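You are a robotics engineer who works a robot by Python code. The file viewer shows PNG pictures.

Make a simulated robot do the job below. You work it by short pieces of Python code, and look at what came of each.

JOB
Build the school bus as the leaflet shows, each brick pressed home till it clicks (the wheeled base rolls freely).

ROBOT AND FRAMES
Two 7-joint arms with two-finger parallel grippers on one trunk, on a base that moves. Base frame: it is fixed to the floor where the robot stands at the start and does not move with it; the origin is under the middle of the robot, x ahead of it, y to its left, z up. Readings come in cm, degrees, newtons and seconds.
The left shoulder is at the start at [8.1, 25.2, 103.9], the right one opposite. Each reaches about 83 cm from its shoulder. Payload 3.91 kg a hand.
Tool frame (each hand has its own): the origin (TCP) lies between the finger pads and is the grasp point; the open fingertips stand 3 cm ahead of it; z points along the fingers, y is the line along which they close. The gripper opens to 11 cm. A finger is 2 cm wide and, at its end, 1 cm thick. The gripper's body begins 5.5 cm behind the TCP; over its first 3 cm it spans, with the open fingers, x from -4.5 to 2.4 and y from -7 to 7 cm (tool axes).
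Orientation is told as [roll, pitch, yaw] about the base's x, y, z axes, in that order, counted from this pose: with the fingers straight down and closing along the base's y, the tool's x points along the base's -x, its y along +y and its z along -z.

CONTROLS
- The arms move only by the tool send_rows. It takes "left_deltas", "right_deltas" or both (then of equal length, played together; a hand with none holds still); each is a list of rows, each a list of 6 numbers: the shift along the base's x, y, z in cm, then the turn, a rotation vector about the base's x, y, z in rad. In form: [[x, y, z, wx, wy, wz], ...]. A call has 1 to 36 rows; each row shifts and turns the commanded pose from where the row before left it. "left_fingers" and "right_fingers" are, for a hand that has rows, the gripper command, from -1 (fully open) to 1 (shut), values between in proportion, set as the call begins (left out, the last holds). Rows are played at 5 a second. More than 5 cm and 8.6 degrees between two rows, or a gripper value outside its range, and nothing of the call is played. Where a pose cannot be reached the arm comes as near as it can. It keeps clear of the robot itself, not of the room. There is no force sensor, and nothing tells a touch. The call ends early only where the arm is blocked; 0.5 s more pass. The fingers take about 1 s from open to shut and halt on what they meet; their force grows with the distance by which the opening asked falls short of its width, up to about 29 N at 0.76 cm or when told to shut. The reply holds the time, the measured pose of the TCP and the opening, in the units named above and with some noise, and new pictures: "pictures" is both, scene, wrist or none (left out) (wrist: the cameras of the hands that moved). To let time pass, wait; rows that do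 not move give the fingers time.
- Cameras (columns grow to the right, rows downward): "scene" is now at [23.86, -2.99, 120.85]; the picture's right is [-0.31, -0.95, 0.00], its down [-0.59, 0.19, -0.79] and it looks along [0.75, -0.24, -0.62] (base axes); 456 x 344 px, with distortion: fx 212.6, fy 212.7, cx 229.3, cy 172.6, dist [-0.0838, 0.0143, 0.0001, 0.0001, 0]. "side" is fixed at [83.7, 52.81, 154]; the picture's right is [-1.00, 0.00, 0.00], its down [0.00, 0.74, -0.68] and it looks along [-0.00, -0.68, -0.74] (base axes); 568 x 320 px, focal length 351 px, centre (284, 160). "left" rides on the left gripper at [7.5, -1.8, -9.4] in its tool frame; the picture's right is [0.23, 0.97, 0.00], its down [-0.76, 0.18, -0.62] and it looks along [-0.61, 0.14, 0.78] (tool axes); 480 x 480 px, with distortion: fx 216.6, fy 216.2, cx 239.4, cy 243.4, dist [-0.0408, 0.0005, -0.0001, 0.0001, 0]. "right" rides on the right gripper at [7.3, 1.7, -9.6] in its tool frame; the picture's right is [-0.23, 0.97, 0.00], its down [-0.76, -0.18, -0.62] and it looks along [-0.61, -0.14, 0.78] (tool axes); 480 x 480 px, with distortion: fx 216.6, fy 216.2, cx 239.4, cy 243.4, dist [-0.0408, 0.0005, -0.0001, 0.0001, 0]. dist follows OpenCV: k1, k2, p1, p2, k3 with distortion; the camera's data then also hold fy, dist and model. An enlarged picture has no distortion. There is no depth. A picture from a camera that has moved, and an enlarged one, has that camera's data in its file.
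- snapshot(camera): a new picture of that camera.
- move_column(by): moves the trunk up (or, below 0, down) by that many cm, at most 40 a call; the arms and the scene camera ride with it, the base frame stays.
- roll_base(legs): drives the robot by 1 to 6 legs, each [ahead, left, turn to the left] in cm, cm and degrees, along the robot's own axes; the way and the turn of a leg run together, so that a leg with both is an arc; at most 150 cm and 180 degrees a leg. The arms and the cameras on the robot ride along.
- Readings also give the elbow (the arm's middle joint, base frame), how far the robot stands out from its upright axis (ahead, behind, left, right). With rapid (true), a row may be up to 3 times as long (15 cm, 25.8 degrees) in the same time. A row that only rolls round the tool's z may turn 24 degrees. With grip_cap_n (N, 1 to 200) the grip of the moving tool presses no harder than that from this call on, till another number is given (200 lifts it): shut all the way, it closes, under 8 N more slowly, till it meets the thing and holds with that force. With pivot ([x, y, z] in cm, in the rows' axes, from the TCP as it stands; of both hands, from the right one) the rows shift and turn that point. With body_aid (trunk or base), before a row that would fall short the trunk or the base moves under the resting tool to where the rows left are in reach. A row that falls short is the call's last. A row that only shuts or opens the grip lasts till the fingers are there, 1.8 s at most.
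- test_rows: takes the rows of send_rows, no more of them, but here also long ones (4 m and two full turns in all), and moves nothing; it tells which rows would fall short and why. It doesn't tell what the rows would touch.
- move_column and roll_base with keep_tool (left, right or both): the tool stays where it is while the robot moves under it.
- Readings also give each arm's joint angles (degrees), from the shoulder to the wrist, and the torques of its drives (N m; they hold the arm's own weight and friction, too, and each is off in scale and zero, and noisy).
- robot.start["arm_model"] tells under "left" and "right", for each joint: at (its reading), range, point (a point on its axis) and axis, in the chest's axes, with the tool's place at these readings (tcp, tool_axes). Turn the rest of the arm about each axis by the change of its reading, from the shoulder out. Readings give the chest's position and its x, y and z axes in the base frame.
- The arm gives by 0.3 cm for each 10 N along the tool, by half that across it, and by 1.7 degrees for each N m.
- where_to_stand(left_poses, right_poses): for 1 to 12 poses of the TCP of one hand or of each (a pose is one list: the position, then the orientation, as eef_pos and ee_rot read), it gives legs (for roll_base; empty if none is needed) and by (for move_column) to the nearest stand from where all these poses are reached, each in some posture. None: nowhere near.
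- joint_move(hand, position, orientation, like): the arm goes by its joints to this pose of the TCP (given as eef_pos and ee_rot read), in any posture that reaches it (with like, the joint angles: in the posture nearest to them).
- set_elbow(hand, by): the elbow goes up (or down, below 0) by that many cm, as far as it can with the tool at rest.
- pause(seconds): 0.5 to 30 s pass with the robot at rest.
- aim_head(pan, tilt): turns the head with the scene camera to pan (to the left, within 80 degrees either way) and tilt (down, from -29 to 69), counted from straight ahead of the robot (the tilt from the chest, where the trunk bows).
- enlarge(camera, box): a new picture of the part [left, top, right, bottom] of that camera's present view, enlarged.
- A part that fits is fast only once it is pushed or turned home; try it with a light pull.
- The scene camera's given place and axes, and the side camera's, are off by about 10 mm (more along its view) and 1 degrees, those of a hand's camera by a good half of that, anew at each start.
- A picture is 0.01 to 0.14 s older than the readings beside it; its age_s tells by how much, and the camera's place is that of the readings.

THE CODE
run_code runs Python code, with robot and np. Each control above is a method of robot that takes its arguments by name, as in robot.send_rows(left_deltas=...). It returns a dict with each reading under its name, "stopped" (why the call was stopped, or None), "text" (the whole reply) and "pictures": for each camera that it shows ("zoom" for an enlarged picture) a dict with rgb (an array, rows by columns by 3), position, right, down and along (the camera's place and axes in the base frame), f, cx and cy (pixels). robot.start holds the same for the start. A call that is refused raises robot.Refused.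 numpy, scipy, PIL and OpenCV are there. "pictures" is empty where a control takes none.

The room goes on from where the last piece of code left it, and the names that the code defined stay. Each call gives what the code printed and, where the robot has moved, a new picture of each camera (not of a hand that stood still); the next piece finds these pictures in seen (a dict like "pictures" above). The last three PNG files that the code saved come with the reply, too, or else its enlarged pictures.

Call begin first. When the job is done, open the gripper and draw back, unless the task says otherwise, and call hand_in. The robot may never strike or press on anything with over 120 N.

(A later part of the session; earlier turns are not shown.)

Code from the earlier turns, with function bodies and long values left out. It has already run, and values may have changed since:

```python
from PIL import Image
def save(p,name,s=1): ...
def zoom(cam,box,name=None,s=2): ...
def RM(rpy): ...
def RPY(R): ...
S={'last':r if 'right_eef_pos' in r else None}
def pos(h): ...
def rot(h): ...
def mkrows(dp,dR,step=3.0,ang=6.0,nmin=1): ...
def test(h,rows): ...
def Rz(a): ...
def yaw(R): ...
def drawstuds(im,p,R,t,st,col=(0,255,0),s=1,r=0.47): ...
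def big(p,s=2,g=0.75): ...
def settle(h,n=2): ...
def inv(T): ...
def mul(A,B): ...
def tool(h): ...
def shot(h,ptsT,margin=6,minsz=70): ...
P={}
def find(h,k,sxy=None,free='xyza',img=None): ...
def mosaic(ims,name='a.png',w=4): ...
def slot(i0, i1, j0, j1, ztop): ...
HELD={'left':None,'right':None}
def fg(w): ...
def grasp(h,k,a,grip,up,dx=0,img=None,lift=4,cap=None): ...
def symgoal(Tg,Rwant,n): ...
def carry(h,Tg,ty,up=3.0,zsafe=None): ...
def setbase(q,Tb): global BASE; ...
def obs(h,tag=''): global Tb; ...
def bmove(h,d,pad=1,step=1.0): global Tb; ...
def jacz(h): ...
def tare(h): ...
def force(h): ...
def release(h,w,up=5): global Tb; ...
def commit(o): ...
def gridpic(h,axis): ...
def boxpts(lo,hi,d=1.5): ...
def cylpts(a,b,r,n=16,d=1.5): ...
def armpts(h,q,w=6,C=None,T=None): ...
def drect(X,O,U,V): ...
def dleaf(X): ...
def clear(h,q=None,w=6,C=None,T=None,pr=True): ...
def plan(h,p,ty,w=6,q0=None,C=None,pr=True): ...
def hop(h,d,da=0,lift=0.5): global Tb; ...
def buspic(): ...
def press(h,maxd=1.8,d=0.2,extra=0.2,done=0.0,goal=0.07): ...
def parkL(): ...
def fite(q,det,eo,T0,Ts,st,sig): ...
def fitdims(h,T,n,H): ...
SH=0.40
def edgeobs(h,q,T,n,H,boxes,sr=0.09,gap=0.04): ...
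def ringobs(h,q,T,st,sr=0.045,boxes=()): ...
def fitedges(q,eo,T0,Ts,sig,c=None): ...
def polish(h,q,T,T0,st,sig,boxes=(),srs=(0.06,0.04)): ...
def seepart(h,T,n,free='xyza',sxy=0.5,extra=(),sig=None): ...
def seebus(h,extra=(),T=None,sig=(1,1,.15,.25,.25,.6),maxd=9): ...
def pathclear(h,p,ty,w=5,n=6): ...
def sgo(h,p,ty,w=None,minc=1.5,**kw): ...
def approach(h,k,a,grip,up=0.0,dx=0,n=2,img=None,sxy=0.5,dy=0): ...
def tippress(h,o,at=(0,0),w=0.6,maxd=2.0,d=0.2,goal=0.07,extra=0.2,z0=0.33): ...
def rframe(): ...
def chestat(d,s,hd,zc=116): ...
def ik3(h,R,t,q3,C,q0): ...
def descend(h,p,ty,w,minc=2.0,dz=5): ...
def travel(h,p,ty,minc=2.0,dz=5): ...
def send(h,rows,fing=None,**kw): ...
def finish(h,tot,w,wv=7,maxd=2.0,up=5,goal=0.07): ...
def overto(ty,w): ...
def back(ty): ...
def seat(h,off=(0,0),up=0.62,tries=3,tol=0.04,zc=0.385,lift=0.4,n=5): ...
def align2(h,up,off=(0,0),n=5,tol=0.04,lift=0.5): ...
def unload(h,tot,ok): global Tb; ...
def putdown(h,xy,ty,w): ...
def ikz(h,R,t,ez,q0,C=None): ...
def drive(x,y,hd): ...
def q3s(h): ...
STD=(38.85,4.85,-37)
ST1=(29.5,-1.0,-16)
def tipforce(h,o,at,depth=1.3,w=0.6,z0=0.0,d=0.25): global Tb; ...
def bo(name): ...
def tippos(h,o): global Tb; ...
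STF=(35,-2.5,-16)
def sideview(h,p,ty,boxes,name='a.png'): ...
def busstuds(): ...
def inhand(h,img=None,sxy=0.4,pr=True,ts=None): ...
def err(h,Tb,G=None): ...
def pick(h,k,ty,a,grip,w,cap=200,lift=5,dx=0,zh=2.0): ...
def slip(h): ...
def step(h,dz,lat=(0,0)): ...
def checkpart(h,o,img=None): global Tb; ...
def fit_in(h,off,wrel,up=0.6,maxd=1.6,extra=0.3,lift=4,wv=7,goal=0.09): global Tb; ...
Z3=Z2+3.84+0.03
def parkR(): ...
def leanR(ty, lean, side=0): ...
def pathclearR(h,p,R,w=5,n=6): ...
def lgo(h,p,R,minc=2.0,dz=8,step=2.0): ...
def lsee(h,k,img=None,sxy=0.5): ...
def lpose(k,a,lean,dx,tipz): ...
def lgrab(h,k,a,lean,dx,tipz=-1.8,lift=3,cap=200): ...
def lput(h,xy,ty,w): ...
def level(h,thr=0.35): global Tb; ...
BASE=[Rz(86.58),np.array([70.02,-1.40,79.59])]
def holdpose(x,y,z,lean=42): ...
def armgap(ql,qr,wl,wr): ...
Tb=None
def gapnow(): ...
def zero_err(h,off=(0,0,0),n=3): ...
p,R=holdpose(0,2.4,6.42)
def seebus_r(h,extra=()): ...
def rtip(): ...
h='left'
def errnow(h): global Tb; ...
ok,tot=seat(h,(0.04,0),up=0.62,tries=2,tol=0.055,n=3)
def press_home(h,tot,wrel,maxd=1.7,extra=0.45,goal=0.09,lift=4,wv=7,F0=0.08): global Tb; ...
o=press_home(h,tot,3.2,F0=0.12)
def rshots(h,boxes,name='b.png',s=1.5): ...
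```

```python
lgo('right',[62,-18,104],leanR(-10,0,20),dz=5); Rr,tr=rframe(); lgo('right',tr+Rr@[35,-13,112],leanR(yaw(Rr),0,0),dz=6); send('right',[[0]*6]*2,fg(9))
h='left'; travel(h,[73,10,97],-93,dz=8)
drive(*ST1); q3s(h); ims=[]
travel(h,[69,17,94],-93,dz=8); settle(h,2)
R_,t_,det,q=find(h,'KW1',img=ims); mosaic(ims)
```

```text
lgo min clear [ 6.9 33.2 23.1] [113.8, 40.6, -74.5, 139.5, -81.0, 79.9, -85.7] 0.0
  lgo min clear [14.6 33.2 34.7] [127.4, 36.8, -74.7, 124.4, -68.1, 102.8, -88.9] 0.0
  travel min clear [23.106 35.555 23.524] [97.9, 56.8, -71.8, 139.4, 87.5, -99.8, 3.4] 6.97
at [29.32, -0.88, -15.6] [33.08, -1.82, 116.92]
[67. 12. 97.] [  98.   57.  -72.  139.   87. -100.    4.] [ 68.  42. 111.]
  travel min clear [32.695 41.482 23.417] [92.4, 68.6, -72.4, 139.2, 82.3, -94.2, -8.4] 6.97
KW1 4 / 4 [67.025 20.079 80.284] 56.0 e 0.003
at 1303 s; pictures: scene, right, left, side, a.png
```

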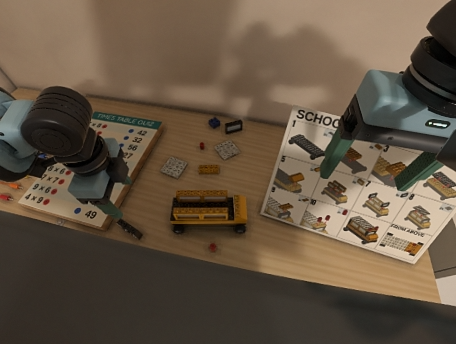

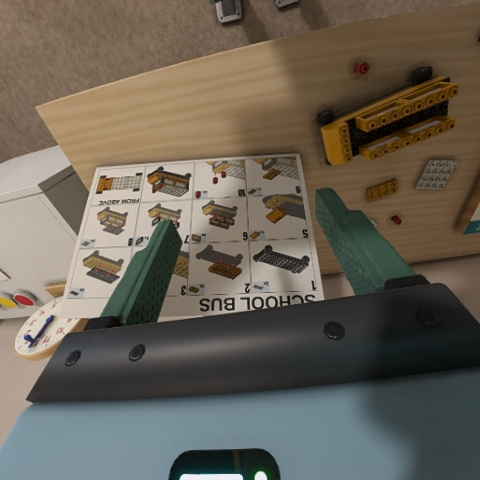

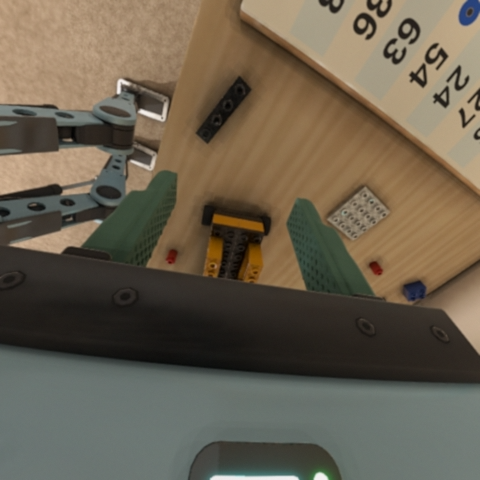

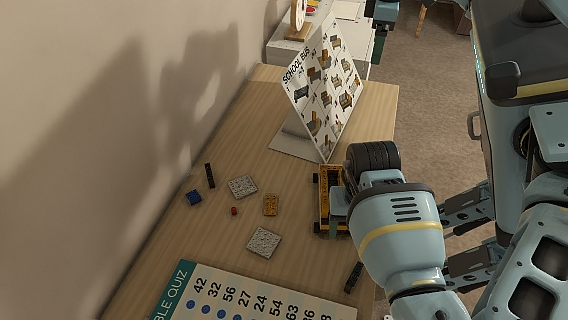

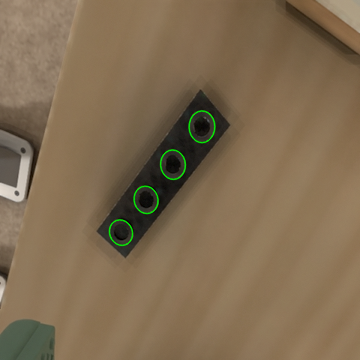

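```python
P['KW1']['t'][:2]=t_[:2]; P['KW1']['yaw']=yaw(R_)
c,q_,e=plan(h,[67,20.1,81.6],-124,4); print(test(h,mkrows(np.array([67,20.1,81.6])-pos(h),RM([0,0,-124])@rot(h).T)))
for pp in ([69.7,-6.8,87.3],[69.7,-6.8,93],[70.6,7.7,87.3]): plan(h,pp,-3.3,2)
assert e<0.1
ims=pick(h,'KW1',-124,0,1.3,4.0,cap=200,lift=6); mosaic(ims)
```

```text
[67, 20.1, 81.6] -124 ik err 0.0  clear leaf 31.2 body wall 44.3 body table 11.1 body [ 79.  73. -86. 136.  61. -77. -43.]
every row is in reach
[69.7, -6.8, 87.3] -3.3 ik err 0.0  clear leaf 7.4 fing wall 34.2 wrist table 16.6 elbow [  82.   21.  -72.  111.   63. -105.   94.]
[69.7, -6.8, 93] -3.3 ik err 0.0  clear leaf 9.7 fing wall 34.2 wrist table 21.5 elbow [  91.   21.  -72.  113.   73. -106.   98.]
[70.6, 7.7, 87.3] -3.3 ik err 0.0  clear leaf 20.2 body wall 37.7 wrist table 16.7 body [ 80.  48. -70. 127.  68. -98.  86.]
  travel min clear [33.019 43.158 19.543] [85.8, 76.8, -75.7, 142.4, 75.2, -86.5, -43.5] 4.03
  travel min clear [32.106 44.076 14.724] [79.9, 74.3, -79.4, 138.9, 66.6, -82.4, -42.7] 4.03
  KW1 4 off [-0.03   0.042  0.367] [-0.102 -0.2    0.142] 0.008
  KW1 4 off [ 0.004  0.045 -0.055] [-0.001  0.001 -0.253] 0.008
  KW1 4 off [0.032 0.117 0.14 ] [ 0.     0.003 -0.257] 0.006
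  KW1 4 off [ 0.023 -0.063  0.038] [-0.001  0.005 -0.263] 0.006
  KW1 4 off [ 0.01  -0.069  0.031] [-0.     0.006  0.282] 0.005
  width 1.45
  held 3 58 [ 0.035 -0.049  1.287] ang [0.264 0.219 0.149] 0.005 w 1.45
at 1313 s; pictures: scene, left, side, a.png
```

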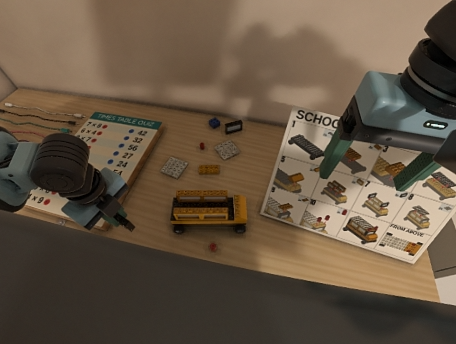

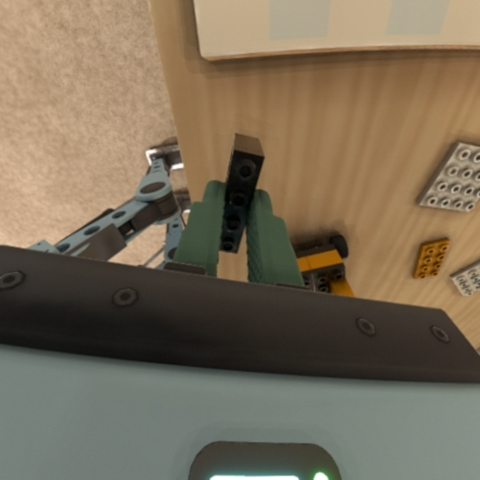

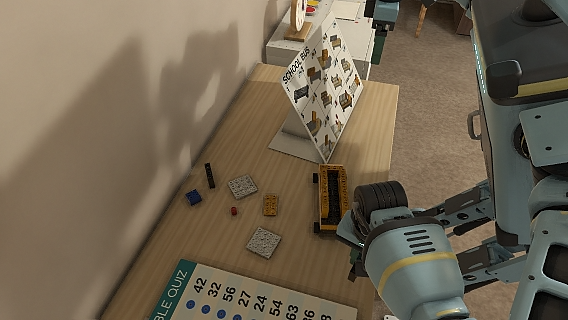

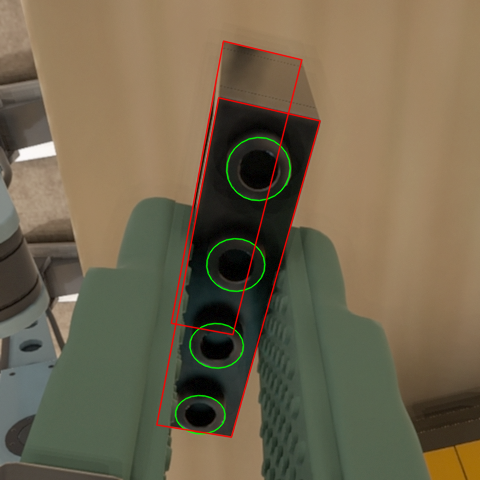

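```python
o=HELD[h]; o['frozen']=True; o['T']=(o['T'][0],o['T'][1]+[-0.03,0,0.04])
travel(h,[70,16,95],-93,dz=8); travel(h,[70,3,95],-30,dz=8); travel(h,[69.8,-5,95],-3.3,dz=8)
carry(h,slot(9,9,0,3,Z3),-3.3,up=5.0); Tb=None; print(errnow(h),S['nd']); setbase(S['q'],Tb); print(BASE[1])
level(h); align2(h,4.7,(-0.25,0),n=2,tol=0.07); ims=[buspic()]; mosaic(ims); print(o['T'][1])
```

```text
travel min clear [31.876 40.221 20.616] [94.2, 66.1, -72.0, 136.7, 83.9, -95.4, -8.5] 1.45
  travel min clear [19.622 36.931 24.32 ] [95.5, 40.0, -72.8, 126.8, 81.0, -101.9, 69.3] 1.45
  travel min clear [12.368 34.707 24.321] [100.9, 26.0, -78.8, 116.2, 81.2, -99.7, 100.4] 1.45
(array([ 0.116, -0.007,  4.989]), array([ 0.466, -0.431,  0.178])) 23/23
[70.064 -1.158 79.59 ]
  level [ 0.107 -0.137  4.993] [-0.013  0.067  0.174]
  align it1 n25/25 [-0.2    0.05   4.588] [-0.032 -0.006  0.169]
[ 0.005 -0.049  1.327]
at 1325 s; pictures: scene, left, side, a.png
```

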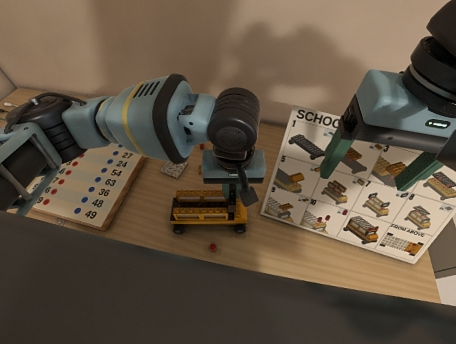

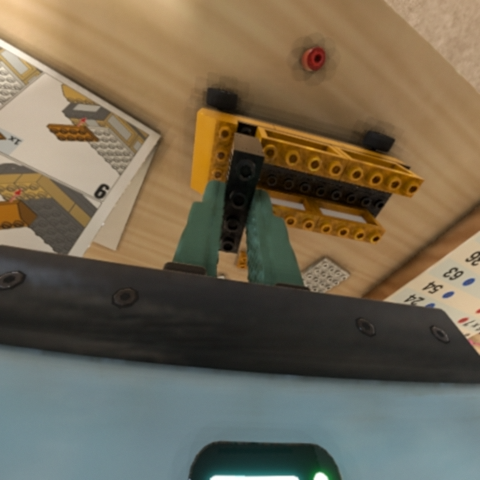

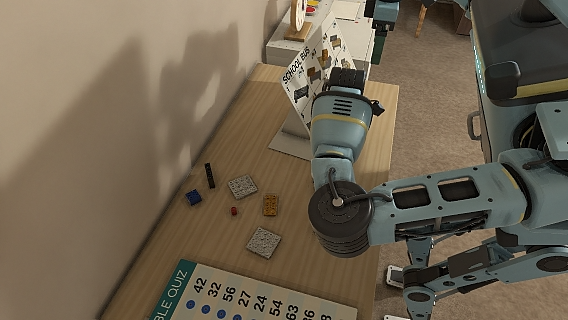

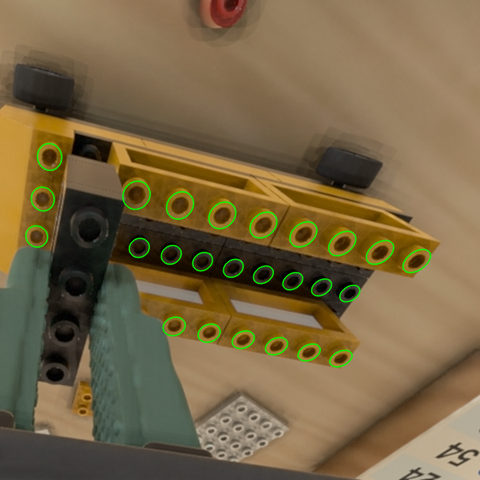

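```python
tare(h); step(h,-1.2); step(h,-1.4)
dp,da=errnow(h)
for i in range(4):
    if abs(dp[0]+0.005)<0.03: break
    dp,da=step(h,-0.05,lat=(float(np.clip(-dp[0]-0.005,-0.1,0.1)),0))
for i in range(5):
    if dp[2]<0.85: break
    z0=dp[2]; dp,da=step(h,-min(0.35,dp[2]-0.7),lat=(0,-dp[1]*0.5))
    if force(h)>6: print('resist'); break
save(buspic(),'a.png')
```

```text
-1.20 hz1.33 F1 n23/23 [-0.22  0.05  3.41] [0.  0.1 0.2]
  -1.40 hz1.33 F0 n24/24 [-0.24  0.09  2.01] [-0.   0.2  0.2]
  -0.05 hz1.33 F1 n24/24 [-0.12  0.07  1.92] [-0.   0.1  0.2]
  -0.05 hz1.33 F1 n21/22 [-0.01  0.06  1.9 ] [-0.   0.1  0.2]
  -0.35 hz1.33 F1 n22/22 [-0.01  0.01  1.52] [0.  0.1 0.2]
  -0.35 hz1.33 F1 n23/23 [0.   0.02 1.22] [0.  0.1 0.1]
  -0.35 hz1.33 F2 n22/22 [ 0.  -0.   0.8] [0.  0.1 0.2]
at 1330 s; pictures: scene, left, side, a.png
```

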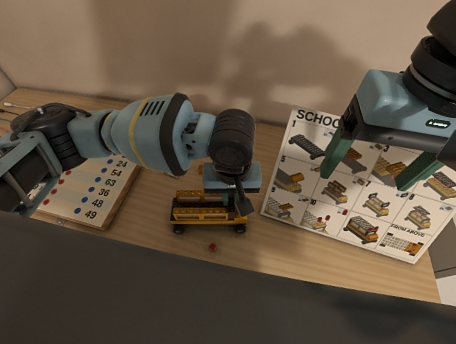

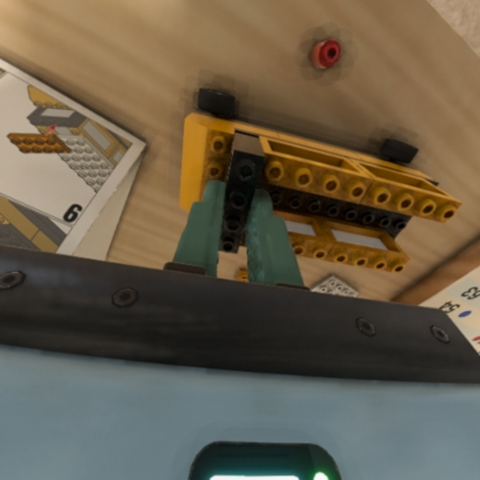

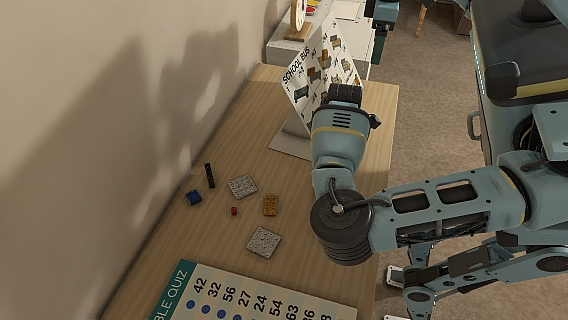

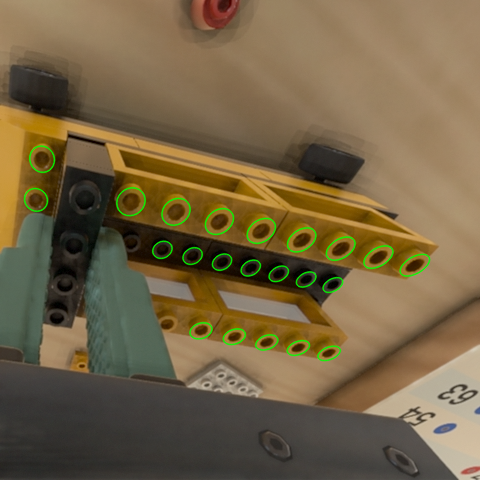

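```python
tare(h); tot=-(dp[2]-0.34)
for i in range(6):
    dp,da=step(h,-0.15); tot+=0.15
    if tot>0.22: break
if dp[2]<0.385 and np.abs(dp[:2]).max()<0.055:
    o=press_home(h,tot,3.0,F0=0.12)
else: print('not captured'); save(buspic(),'a.png')
```

```text
-0.15 hz1.33 F-2 n21/21 [-0.01 -0.05  0.76] [-0.   0.1  0.2]
  -0.15 hz1.33 F-1 n24/24 [ 0.01 -0.05  0.66] [0.  0.1 0.2]
  -0.15 hz1.33 F-1 n22/22 [ 0.02 -0.04  0.44] [0.1 0.1 0.2]
  -0.15 hz1.33 F1 n21/21 [-0.02  0.01  0.36] [0.1 0.2 0.1]
  -0.15 hz1.33 F3 n22/22 [-0.01 -0.    0.31] [0.  0.2 0.2]
  -0.20 hz1.33 F6 n22/22 [-0.01  0.01  0.28] [0.  0.2 0.1]
  -0.20 hz1.33 F9 n21/21 [-0.02  0.    0.15] [-0.3  0.3  0.2]
  -0.20 hz1.33 F10 n22/22 [-0.01 -0.    0.  ] [-0.   0.3  0.1]
  -0.45 hz1.33 F18 n21/21 [-0.01 -0.   -0.  ] [0.1 0.4 0.1]
True 1.34
  unloaded F -2
  check KW1 bus 25/25 e0.012 part 4 e0.008 [-0.01   0.018  0.041] [ 0.27  -0.001  0.036] BASE [70.133 -1.029] 86.72
committed KW1
  all studs 29 29 0.013
at 1339 s; pictures: scene, left, side, a.png
```

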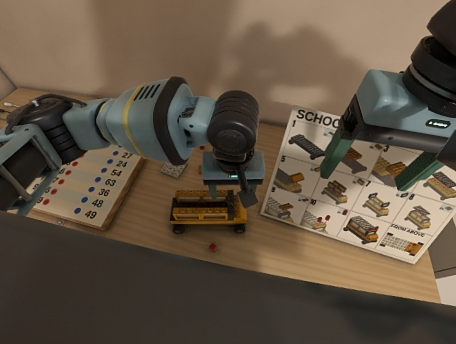

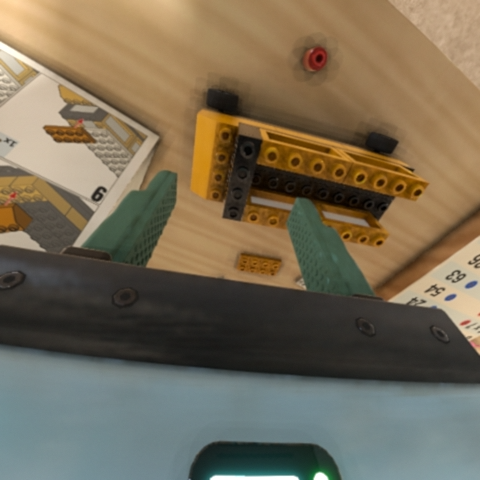

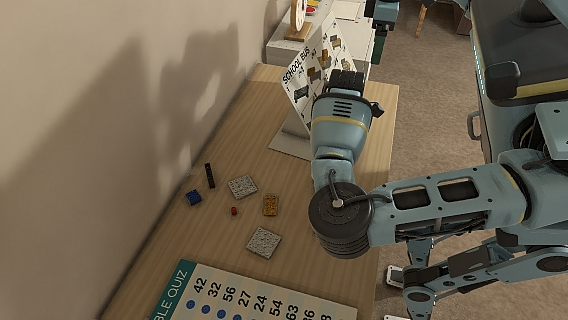

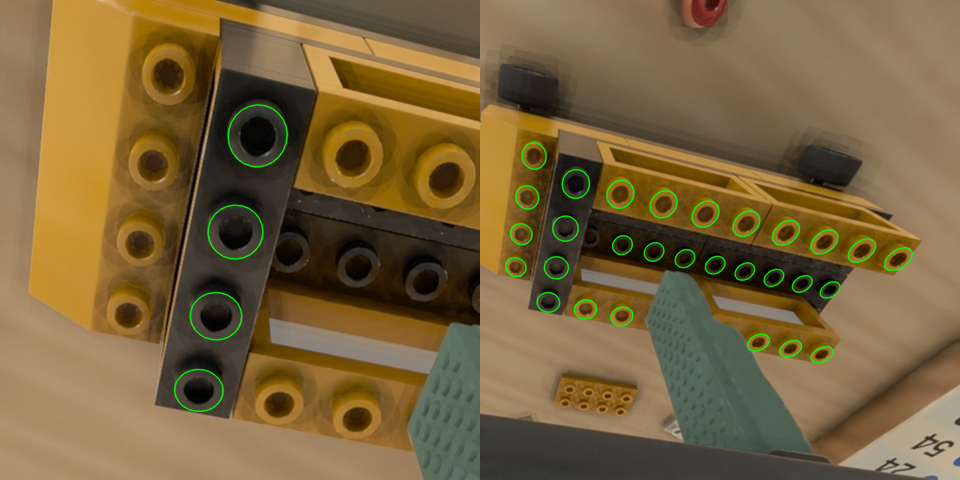

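```python
travel(h,[70,4,98],-30,dz=8); travel(h,[69,17.5,99],-60,dz=8)
drive(*STD); q3s(h); clear('right')
send(h,[[0]*6]*2,fg(8.0))
lgo(h,[90,-3,96],leanR(0,8))
p,R=lpose('KW2',90,12,0,6); print(RPY(R)); lgo(h,p,R); settle(h,2); ims=[]; lsee(h,'KW2',ims)
p,R=lpose('KW2',90,12,0,1.5); lgo(h,p,R); settle(h,2); lsee(h,'KW2',ims); mosaic(ims); clear(h,w=8)
```

```text
travel min clear [13.086 35.737 24.054] [103.3, 41.8, -75.6, 127.2, 88.0, -100.5, 69.4] 6.97
  travel min clear [26.819 39.876 27.833] [100.0, 69.9, -69.7, 139.5, 92.2, -98.0, 24.5] 6.97
at [38.91, 4.98, -37.1] [41.96, 2.63, 116.87]
[82.  7. 99.] [100.  70. -70. 140.  92. -98.  25.] [ 88.  38. 114.]
  clear leaf 18.9 fing wall 38.7 wrist table 35.1 upper [127.  37. -75. 124. -68. 103. -89.]
  lgo min clear [12.8 17.8 24.9] [98.6, 51.0, -73.0, 118.8, 75.1, -100.4, 101.1] 7.93
[  0.    -12.     16.417]
  lgo min clear [ 7.8  3.  17.9] [97.2, 34.9, -76.5, 79.7, 63.6, -92.1, 96.2] 7.93
  KW2 4 0.005 [103.407 -10.524  80.177] -73.4
  lgo min clear [10.6  2.6 13.5] [94.0, 33.3, -78.8, 75.6, 61.7, -86.6, 95.4] 7.93
  KW2 4 0.006 [103.368 -10.479  80.187] -73.5
  clear leaf 10.7 cam wall 2.6 fing table 13.5 body [ 94.  33. -79.  76.  62. -87.  96.]
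at 1359 s; pictures: scene, right, left, side, a.png
```

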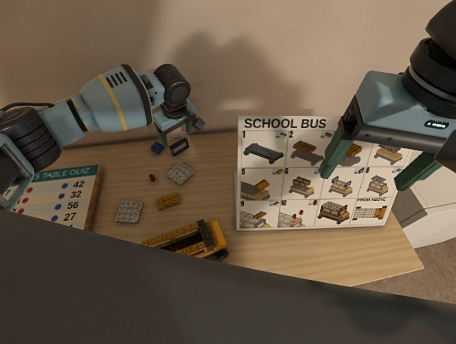

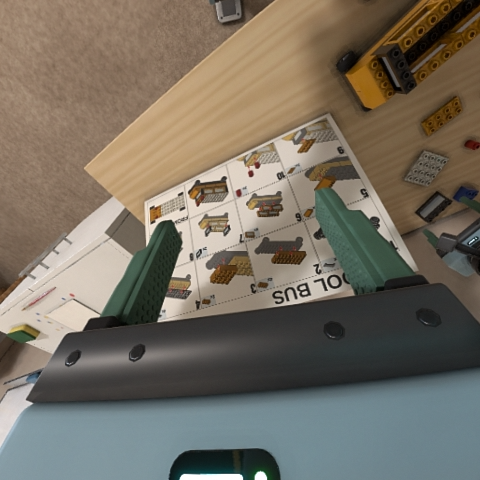

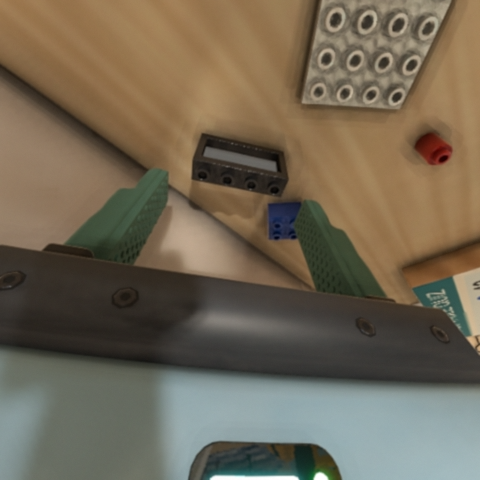

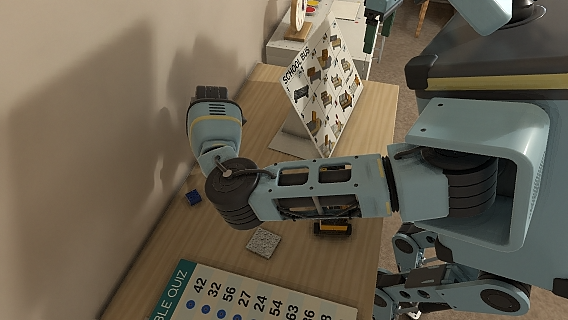

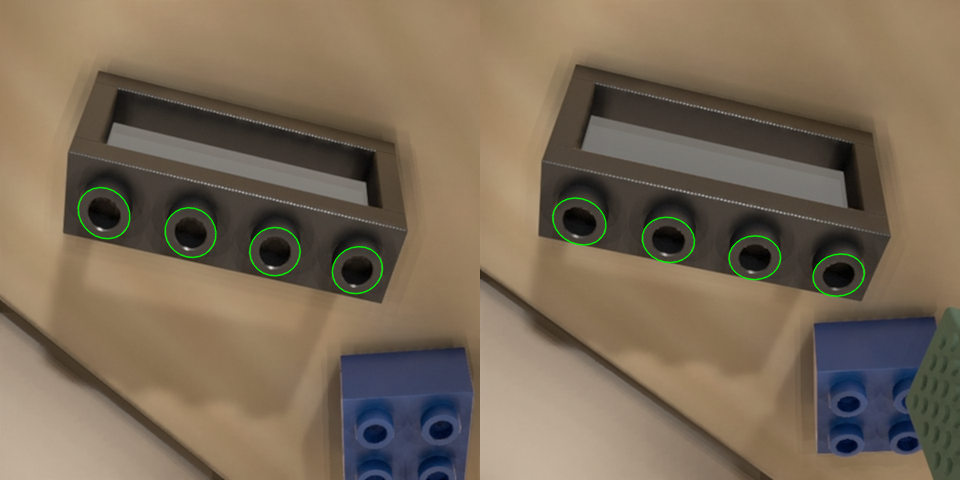

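```python
ims=lgrab(h,'KW2',90,12,0,tipz=-2.0); mosaic(ims)
for xy,ty in [((98,-15.5),0),((98,-15.5),-10),((98.5,-15.5),-10)]:
    plan(h,[xy[0]-0.6,xy[1],81.4],np.round(RPY(leanR(ty,12))),8); plan(h,[xy[0]-0.6,xy[1],86],np.round(RPY(leanR(ty,12))),8); plan(h,[*xy,81.6],ty-90,4.2); plan(h,[*xy,88],ty-90,4.2)
```

```text
in tool 4 0.007 [-0.327 -0.078  1.272]
  in tool 4 0.007 [-0.341 -0.079  1.29 ]
  in tool 4 0.007 [-0.326  0.125  1.267]
  width 6.29
  held 4 0.005 [-0.349 -0.027  1.276] [ -1.972  -0.089 -73.208]
[97.4, -15.5, 81.4] [  0. -12.   0.] ik err 0.0  clear leaf 5.4 cam wall 7.4 body table 10.2 body [ 91.  28. -81.  78.  58. -83.  88.]
[97.4, -15.5, 86] [  0. -12.   0.] ik err 0.0  clear leaf 3.4 cam wall 7.4 body table 14.8 body [ 95.  29. -79.  82.  61. -88.  89.]
[98, -15.5, 81.6] -90 ik err 0.0  clear leaf 9.7 wrist wall 4.2 body table 11.0 body [ 94.  26. -82.  68.  74. -82. -11.]
[98, -15.5, 88] -90 ik err 0.0  clear leaf 9.7 body wall 4.2 body table 17.4 body [ 99.  28. -79.  73.  76. -89.  -9.]
[97.4, -15.5, 81.4] [ -0. -12. -10.] ik err 0.0  clear leaf 5.5 cam wall 7.6 body table 10.2 body [ 91.  29. -82.  79.  59. -81.  79.]
[97.4, -15.5, 86] [ -0. -12. -10.] ik err 0.0  clear leaf 4.1 cam wall 7.6 body table 14.8 body [ 95.  30. -80.  83.  62. -86.  79.]
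[98, -15.5, 81.6] -100 ik err 0.0  clear leaf 9.7 wrist wall 4.4 body table 11.0 body [ 94.  26. -83.  68.  74. -82. -21.]
[98, -15.5, 88] -100 ik err 0.0  clear leaf 9.8 body wall 4.4 body table 17.4 body [ 99.  28. -80.  73.  76. -89. -19.]
[97.9, -15.5, 81.4] [ -0. -12. -10.] ik err 0.0  clear leaf 5.9 cam wall 7.1 body table 10.2 body [ 92.  29. -82.  78.  59. -80.  78.]
[97.9, -15.5, 86] [ -0. -12. -10.] ik err 0.0  clear leaf 4.5 cam wall 7.1 body table 14.8 body [ 95.  30. -80.  82.  62. -85.  79.]
[98.5, -15.5, 81.6] -100 ik err 0.0  clear leaf 10.2 wrist wall 4.0 body table 11.0 body [ 94.  26. -82.  67.  74. -82. -22.]
[98.5, -15.5, 88] -100 ik err 0.0  clear leaf 10.2 body wall 4.0 body table 17.4 body [ 99.  28. -80.  72.  76. -89. -20.]
at 1363 s; pictures: scene, left, side, a.png
```

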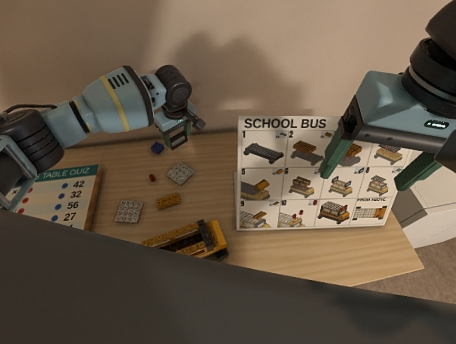

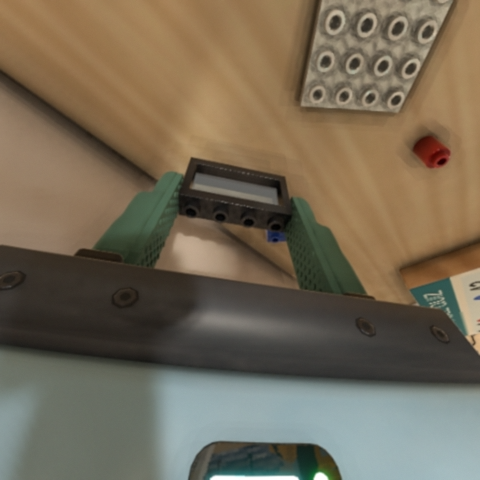

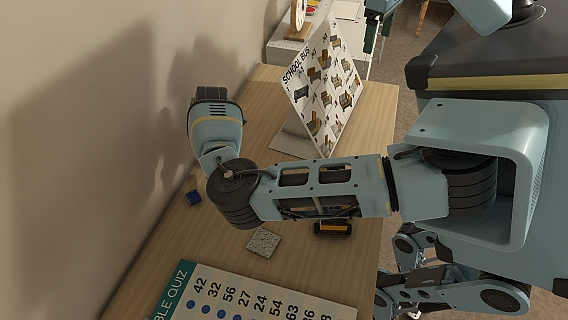

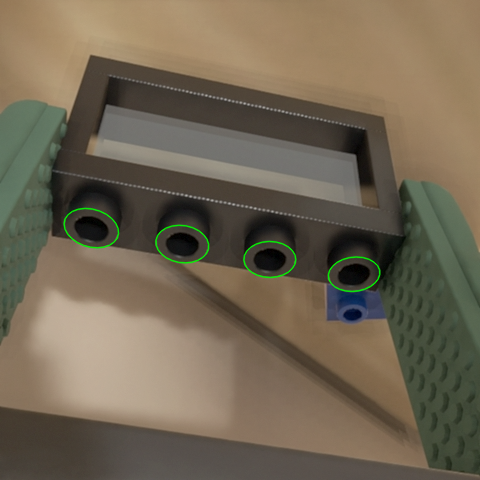

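```python
lput(h,(98,-15.5),-5,8.0)
ims=[]; lsee(h,'KW2',ims)
lgo(h,[96.5,-12,90],leanR(-5,0)); send(h,[[0]*6]*2,fg(4.0))
ty=P['KW2']['yaw']; ty=(ty+180)%180-180; print(ty)
travel(h,[97,-13,90],ty,dz=8)
travel(h,P['KW2']['t']+[0,0,5],ty); settle(h,1); up=2.0+1.3+SH-0.2
approach(h,'KW2',0,1.3,up=up,n=1); grasp(h,'KW2',0,1.3,up,img=ims,lift=5,cap=200); mosaic(ims)
```

```text
lgo min clear [ 4.   7.6 13.3] [93.8, 29.5, -80.7, 81.9, 60.8, -85.0, 84.5] 6.29
  down F 1 0.014392375757026343
  KW2 4 0.006 [ 97.981 -15.474  80.225] -94.9
  lgo min clear [ 6.5  7.1 19.7] [96.7, 34.9, -74.5, 84.8, 75.3, -93.6, 79.5] 8.02
-94.91336490326901
  travel min clear [ 9.739  5.87  19.368] [100.7, 33.9, -80.9, 81.9, 78.8, -89.5, -10.9] 3.99
  travel min clear [10.065  4.063 14.582] [97.3, 27.7, -81.8, 70.9, 76.0, -85.1, -15.1] 3.99
  KW2 4 off [ 0.072 -0.019  0.263] [-0.099  0.2    0.015] 0.007
  KW2 4 off [-0.03  -0.047  0.061] [0.    0.001 0.046] 0.006
  KW2 4 off [-0.051  0.06   0.268] [-0.099  0.302 -0.012] 0.006
  KW2 4 off [ 0.041 -0.007  0.065] [ 0.001 -0.002 -0.032] 0.006
  KW2 4 off [ 0.009  0.105 -0.05 ] [ 0.002  0.    -0.058] 0.006
  width 1.45
  held 4 63 [ 0.005 -0.056  1.235] ang [0.829 0.059 0.012] 0.006 w 1.45
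at 1384 s; pictures: scene, left, side, a.png
```

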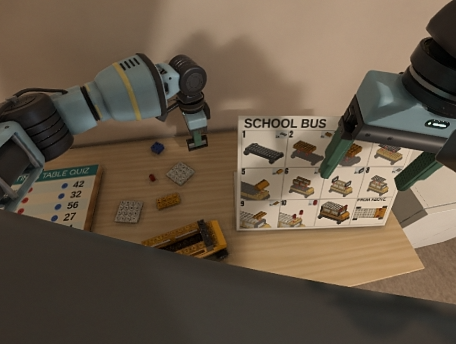

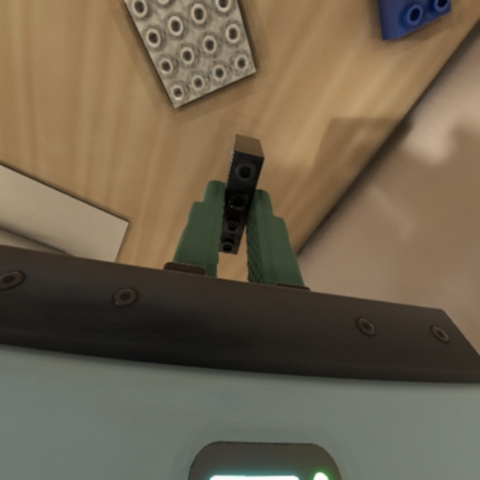

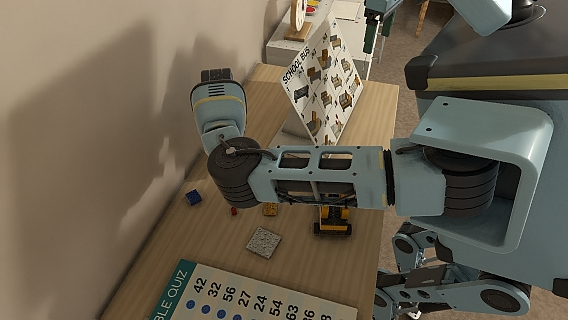

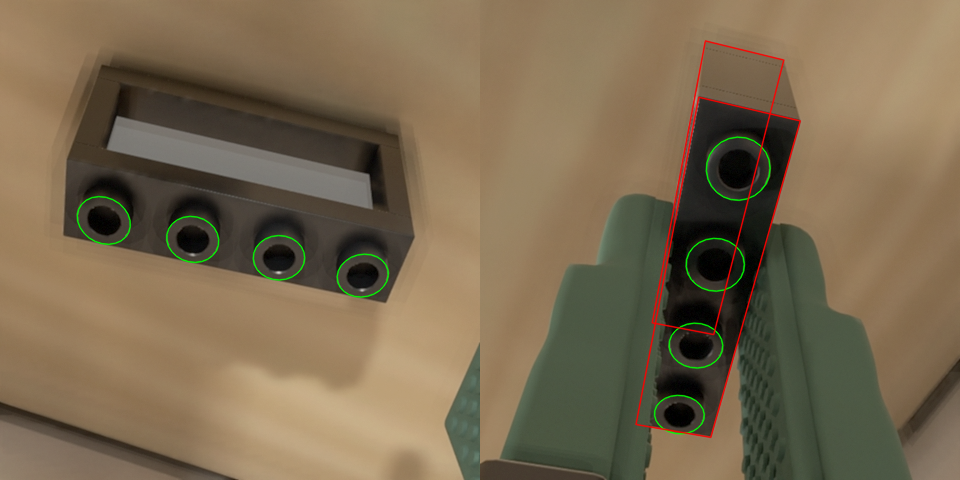

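```python
travel(h,[92,-6,95],-70,dz=8); travel(h,[82,8,99],-50,dz=8)
drive(STF[0]-1,STF[1],-37); drive(STF[0]-1,STF[1],-16); q3s(h)
inhand(h); o=HELD[h]; o['frozen']=True; o['T']=(o['T'][0],o['T'][1]+[-0.03,0,0.04])
travel(h,[71,9,96],-3.3,dz=8)
carry(h,slot(0,0,0,3,Z3),-3.3,up=5.0); Tb=None; print(errnow(h),S['nd']); setbase(S['q'],Tb); print(BASE[1])
level(h); align2(h,4.7,(0.3,0),n=2,tol=0.07); ims=[buspic()]; mosaic(ims); print(o['T'][1]); q3s(h)
```

```text
travel min clear [ 9.515  8.389 20.147] [102.1, 46.9, -77.0, 105.8, 82.7, -96.0, 24.4] 1.45
  travel min clear [14.975 17.488 25.795] [100.2, 71.1, -70.8, 141.0, 91.4, -97.1, 56.0] 1.45
at [34.1, -2.63, -36.8] [37.01, -4.7, 116.99]
at [33.88, -2.44, -16.2] [37.63, -3.4, 116.92]
[73. 16. 99.] [100.  71. -71. 141.  91. -98.  57.] [ 68.  46. 114.]
  held 3 63 [ 0.008 -0.057  1.225] ang [0.723 0.019 0.013] 0.005 w 1.45
  travel min clear [24.132 37.581 25.378] [97.4, 55.5, -74.3, 141.1, 85.3, -98.7, 97.0] 1.45
(array([ 0.31 , -0.098,  4.938]), array([ 0.01 , -0.509,  0.124])) 27/27
[70.04 -1.18 79.59]
  level [ 0.296 -0.173  4.94 ] [-0.304 -0.139  0.129]
  align it1 n25/26 [0.284 0.039 4.634] [-0.233 -0.244  0.141]
[-0.022 -0.057  1.265]
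[71.  8. 92.] [ 93.  54. -79. 140.  76. -94.  97.] [ 73.  39. 109.]
at 1397 s; pictures: scene, right, left, side, a.png
```

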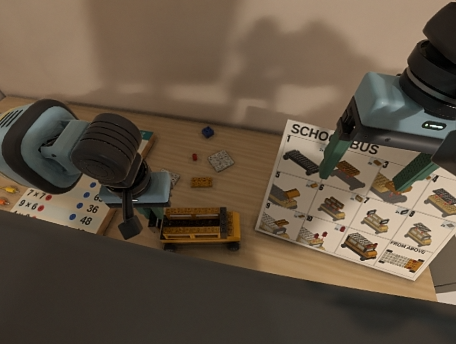

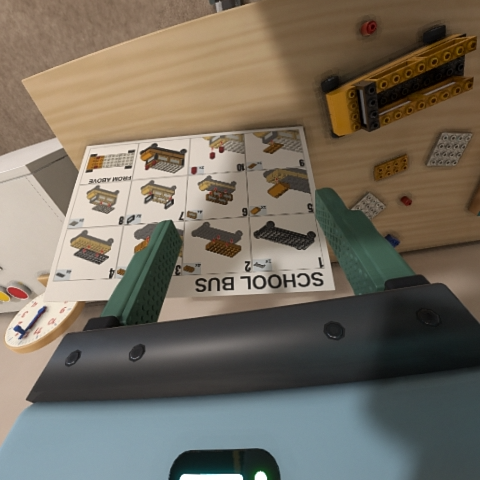

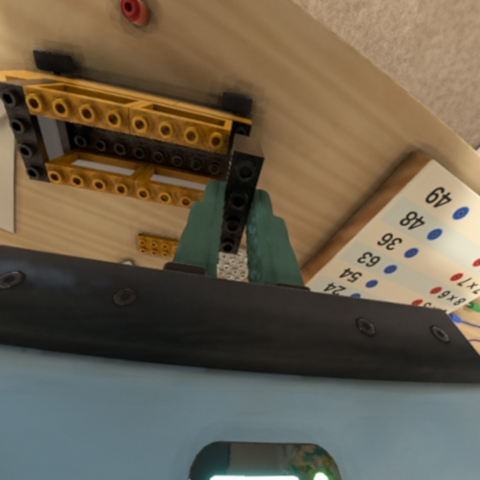

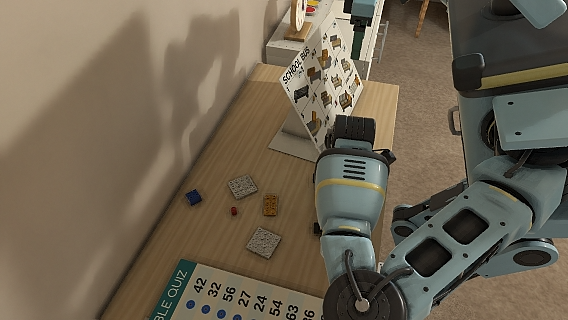

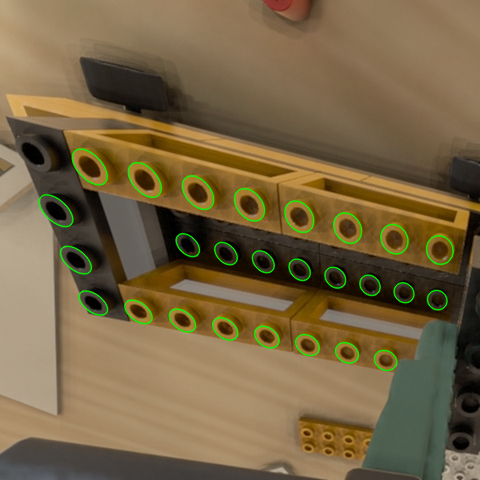

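```python
def slide_in(h,xt=0.0,zto=0.75):
    dp,da=errnow(h)
    for i in range(5):
        if abs(dp[0]-xt)<0.035 and abs(dp[1])<0.05: break
        dp,da=step(h,-0.03,lat=(float(np.clip(xt-dp[0],-0.1,0.1)),float(np.clip(-dp[1]*0.7,-0.1,0.1))))
    return dp,da
tare(h); step(h,-1.5); step(h,-1.2); dp,da=step(h,-0.9)
dp,da=slide_in(h,0.03)
tare(h); tot=-(dp[2]-0.34)
for i in range(8):
    dp,da=step(h,-0.15); tot+=0.15
    if tot>0.12: break
save(buspic(),'a.png'); print(tot); setbase(S['q'],Tb)
for x,y,lean in [(-4.0,2.4,25),(-5.6,0,20),(-5.6,0,10),(-4.0,2.4,35)]:
    p,R=holdpose(x,y,6.42,lean); c,qr,e=plan('right',np.round(p,1),np.round(RPY(R),1),0.1); print(armgap(np.array(S['last']['left_joint angles']),qr,1.5,0.1)[:2])
```

```text
-1.50 hz1.27 F1 n23/23 [0.29 0.14 3.14] [-0.2 -0.3  0.1]
  -1.20 hz1.27 F2 n20/21 [0.29 0.09 2.03] [-0.2 -0.3  0.1]
  -0.90 hz1.27 F1 n20/21 [0.32 0.09 1.18] [-0.3 -0.3  0.1]
  -0.03 hz1.27 F0 n20/21 [0.23 0.1  1.14] [-0.2 -0.3  0.1]
  -0.03 hz1.27 F2 n21/21 [0.09 0.05 1.07] [-0.2 -0.3  0.1]
  -0.03 hz1.27 F-1 n20/21 [-0.   -0.02  1.04] [-0.2 -0.3  0.1]
  -0.15 hz1.27 F1 n20/21 [ 0.09 -0.04  0.84] [-0.2 -0.3  0.1]
  -0.15 hz1.27 F1 n20/20 [-0.01 -0.04  0.64] [-0.2 -0.3  0.1]
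  -0.15 hz1.27 F1 n19/20 [-0.01 -0.03  0.53] [-0.2 -0.3  0.2]
  -0.15 hz1.27 F2 n18/19 [ 0.01 -0.    0.39] [-0.1 -0.3  0.2]
  -0.15 hz1.27 F4 n18/19 [-0.01 -0.    0.33] [-0.2 -0.3  0.1]
  -0.15 hz1.27 F7 n18/19 [-0.   -0.    0.29] [-0.2 -0.2  0.1]
0.2006699267452604
[67.5 -5.3 89.2] [25.   0.  -3.5] ik err 0.0  clear leaf 6.0 elbow wall 31.7 elbow table 15.8 body [  96.   17.  -90.  116. -106.   67.  -95.]
[(5.1, 'body', 'body'), (6.9, 'cam', 'body')]
[69.8 -6.8 89.2] [20.   0.  -3.5] ik err 0.0  clear leaf 6.3 elbow wall 31.3 elbow table 16.4 body [  99.   16.  -91.  111. -103.   70.  -98.]
[(5.8, 'body', 'body'), (8.4, 'cam', 'body')]
[69.8 -6.2 89.1] [10.   0.  -3.5] ik err 0.0  clear leaf 6.7 elbow wall 30.5 elbow table 17.5 body [ 103.    9.  -94.  108. -102.   78.  -94.]
[(4.0, 'body', 'body'), (6.8, 'cam', 'body')]
[67.4 -5.8 89. ] [35.   0.  -3.5] ik err 0.0  clear leaf 6.3 elbow wall 33.3 elbow table 14.2 body [  91.   23.  -88.  118. -106.   59. -101.]
[(6.9, 'body', 'body'), (7.8, 'body', 'fing')]
at 1405 s; pictures: scene, left, side, a.png
```

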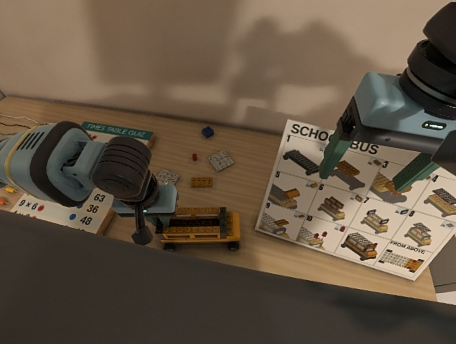

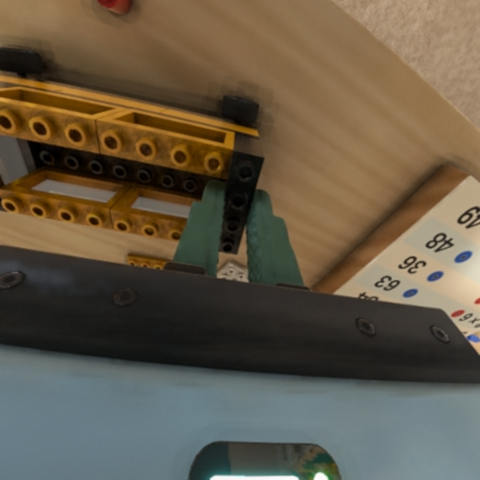

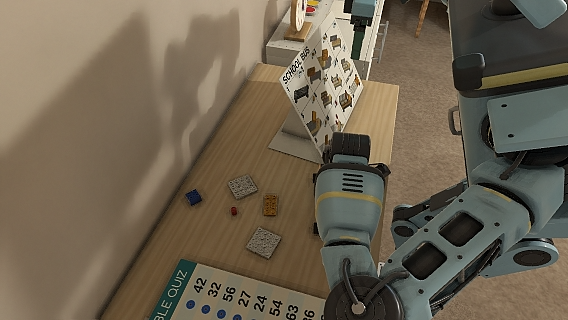

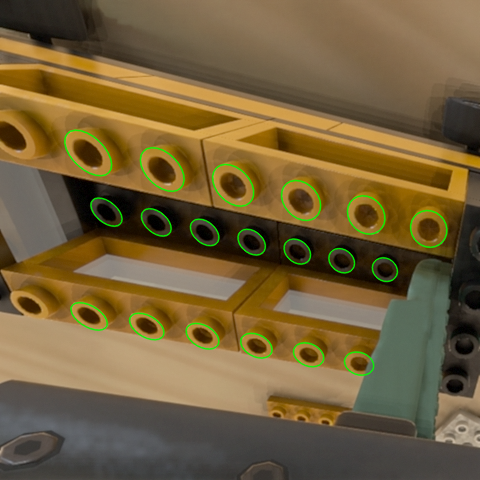

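```python
send('right',[[0]*6]*3,fg(0.0)); pR,RR=holdpose(-3.2,2.4,6.42,30)
lgo('right',pR+[-3,-10,13],leanR(-8,0,20),dz=5); lgo('right',pR+[0,-2,4],RR,dz=4); lgo('right',pR+[0,0,0.7],RR,dz=3); settle('right',1); print(gapnow(),rtip()); tare('right'); rdown=0
for i in range(8):
    send('right',[[0,0,-0.25,0,0,0],[0]*6]); rdown+=0.25; F=force('right'); print(rdown,round(F),rtip())
    if F>5: break
print(errnow(h),S['nd'])
ok,tot=press(h,done=tot,maxd=1.7,extra=0.45,goal=0.09); print(ok,tot); unload(h,tot+0.12,ok); save(buspic(),'a.png')
```

```text
lgo min clear [10.2 33.7 29.4] [110.7, 31.5, -78.3, 130.5, -86.1, 79.7, -89.4] 0.0
  lgo min clear [ 6.3 32.1 19.1] [97.2, 22.0, -85.2, 120.2, -101.5, 66.5, -96.7] 0.0
  lgo min clear [ 5.9 32.  15.7] [94.3, 18.7, -88.9, 116.8, -105.9, 63.8, -96.1] 0.0
[(5.3, 'body', 'body'), (6.7, 'body', 'fing')] [-2.51  2.38  7.52]
0.25 1 [-2.53  2.34  7.27]
0.5 0 [-2.44  2.37  7.07]
0.75 0 [-2.43  2.42  6.77]
1.0 3 [-2.43  2.44  6.65]
1.25 9 [-2.43  2.44  6.65]
(array([0.004, 0.001, 0.28 ]), array([-0.279, -0.212,  0.111])) 18/19
  -0.20 hz1.27 F8 n19/19 [-0.   -0.01  0.25] [-0.2 -0.3  0.1]
  -0.20 hz1.27 F9 n19/19 [ 0.01 -0.    0.02] [-0.1 -0.2  0.1]
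  -0.45 hz1.27 F18 n18/19 [ 0.01 -0.01  0.  ] [-0.1 -0.2  0.1]
True 1.0506699267452604
  unloaded F -1
at 1420 s; pictures: scene, right, left, side, a.png
```

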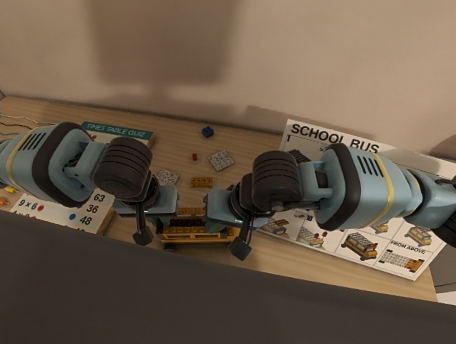

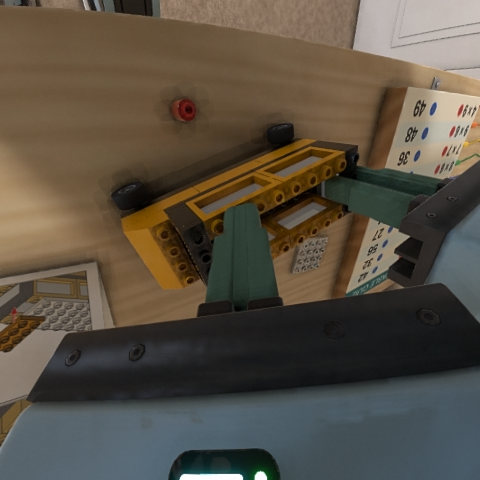

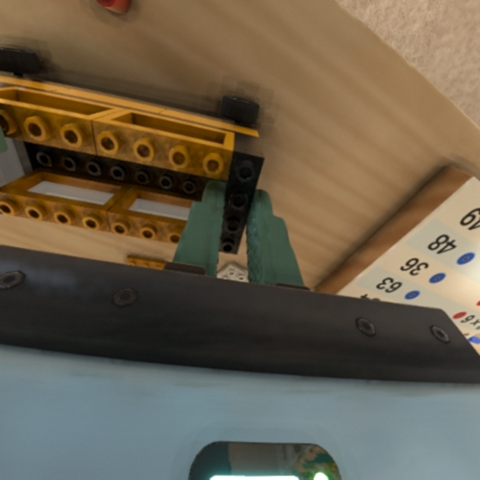

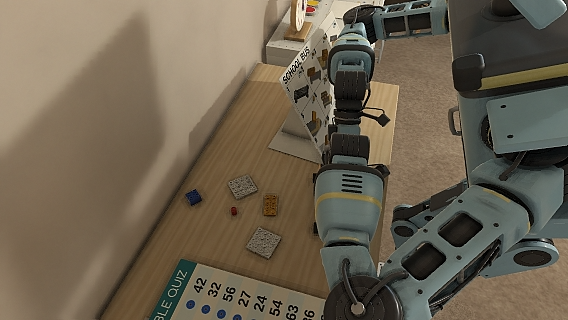

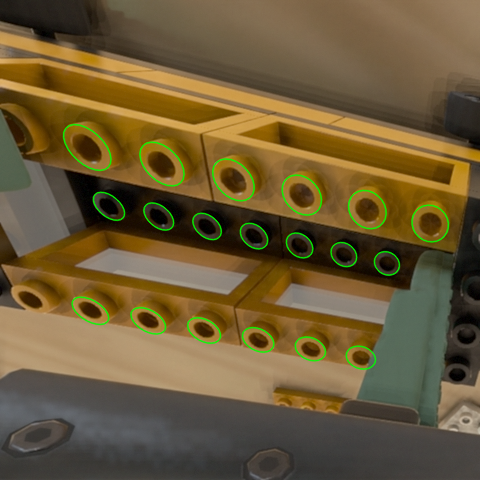

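```python
o=release(h,3.0,up=4)
send('right',[[0,0,0.2,0,0,0]]*4+[[0,0,0.6,0,0,0]]*2+[[0]*6]); lgo('right',pR+[-1,-5,6],RR,dz=4)
send(h,[[0]*6]*3,fg(7)); Tb=None; ims=[]; dp,da=checkpart(h,o,ims)
if abs(dp[2])<0.1 and np.abs(dp[:2]).max()<0.1: commit(o); print('committed')
T,st,det,e,q=seebus(h); print(len(det),len(st),e); im=big(q,1); drawstuds(im,q,*T,st); ims.append(im); mosaic(ims)
rshots('right',[(-9,1,3.2,-1,6),(0,10,3.2,-1,6)])
lgo('right',[62,-18,104],leanR(-10,0,15),dz=5); Rr,tr=rframe(); lgo('right',tr+Rr@[35,-13,112],leanR(yaw(Rr),0,0),dz=6); send('right',[[0]*6]*2,fg(9))
a=zoom('scene',[255,185,345,275]); b_=zoom('scene',[335,200,425,290])
save(np.hstack([big(a,1.5) if False else np.array(Image.fromarray(a['rgb']).resize((760,760),Image.LANCZOS)),np.array(Image.fromarray(b_['rgb']).resize((760,760),Image.LANCZOS))]),'c.png')
```

```text
lgo min clear [ 6.5 32.3 18.8] [98.8, 27.6, -83.3, 124.8, -97.9, 67.4, -97.7] 0.0
  check KW2 bus 23/24 e0.013 part 4 e0.008 [-0.008  0.004  0.011] [ 0.256 -0.001  0.14 ] BASE [70.014 -1.098] 86.51
committed
28 28 0.014155762615281293
  lgo min clear [ 8.2 33.5 24.6] [114.0, 35.9, -76.6, 135.1, -81.5, 84.5, -86.2] 0.0
  lgo min clear [15.7 34.4 35.4] [126.0, 36.9, -74.5, 125.0, -68.5, 102.6, -88.2] 0.0
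at 1433 s; pictures: scene, right, left, side, a.png, b.png, c.png
```

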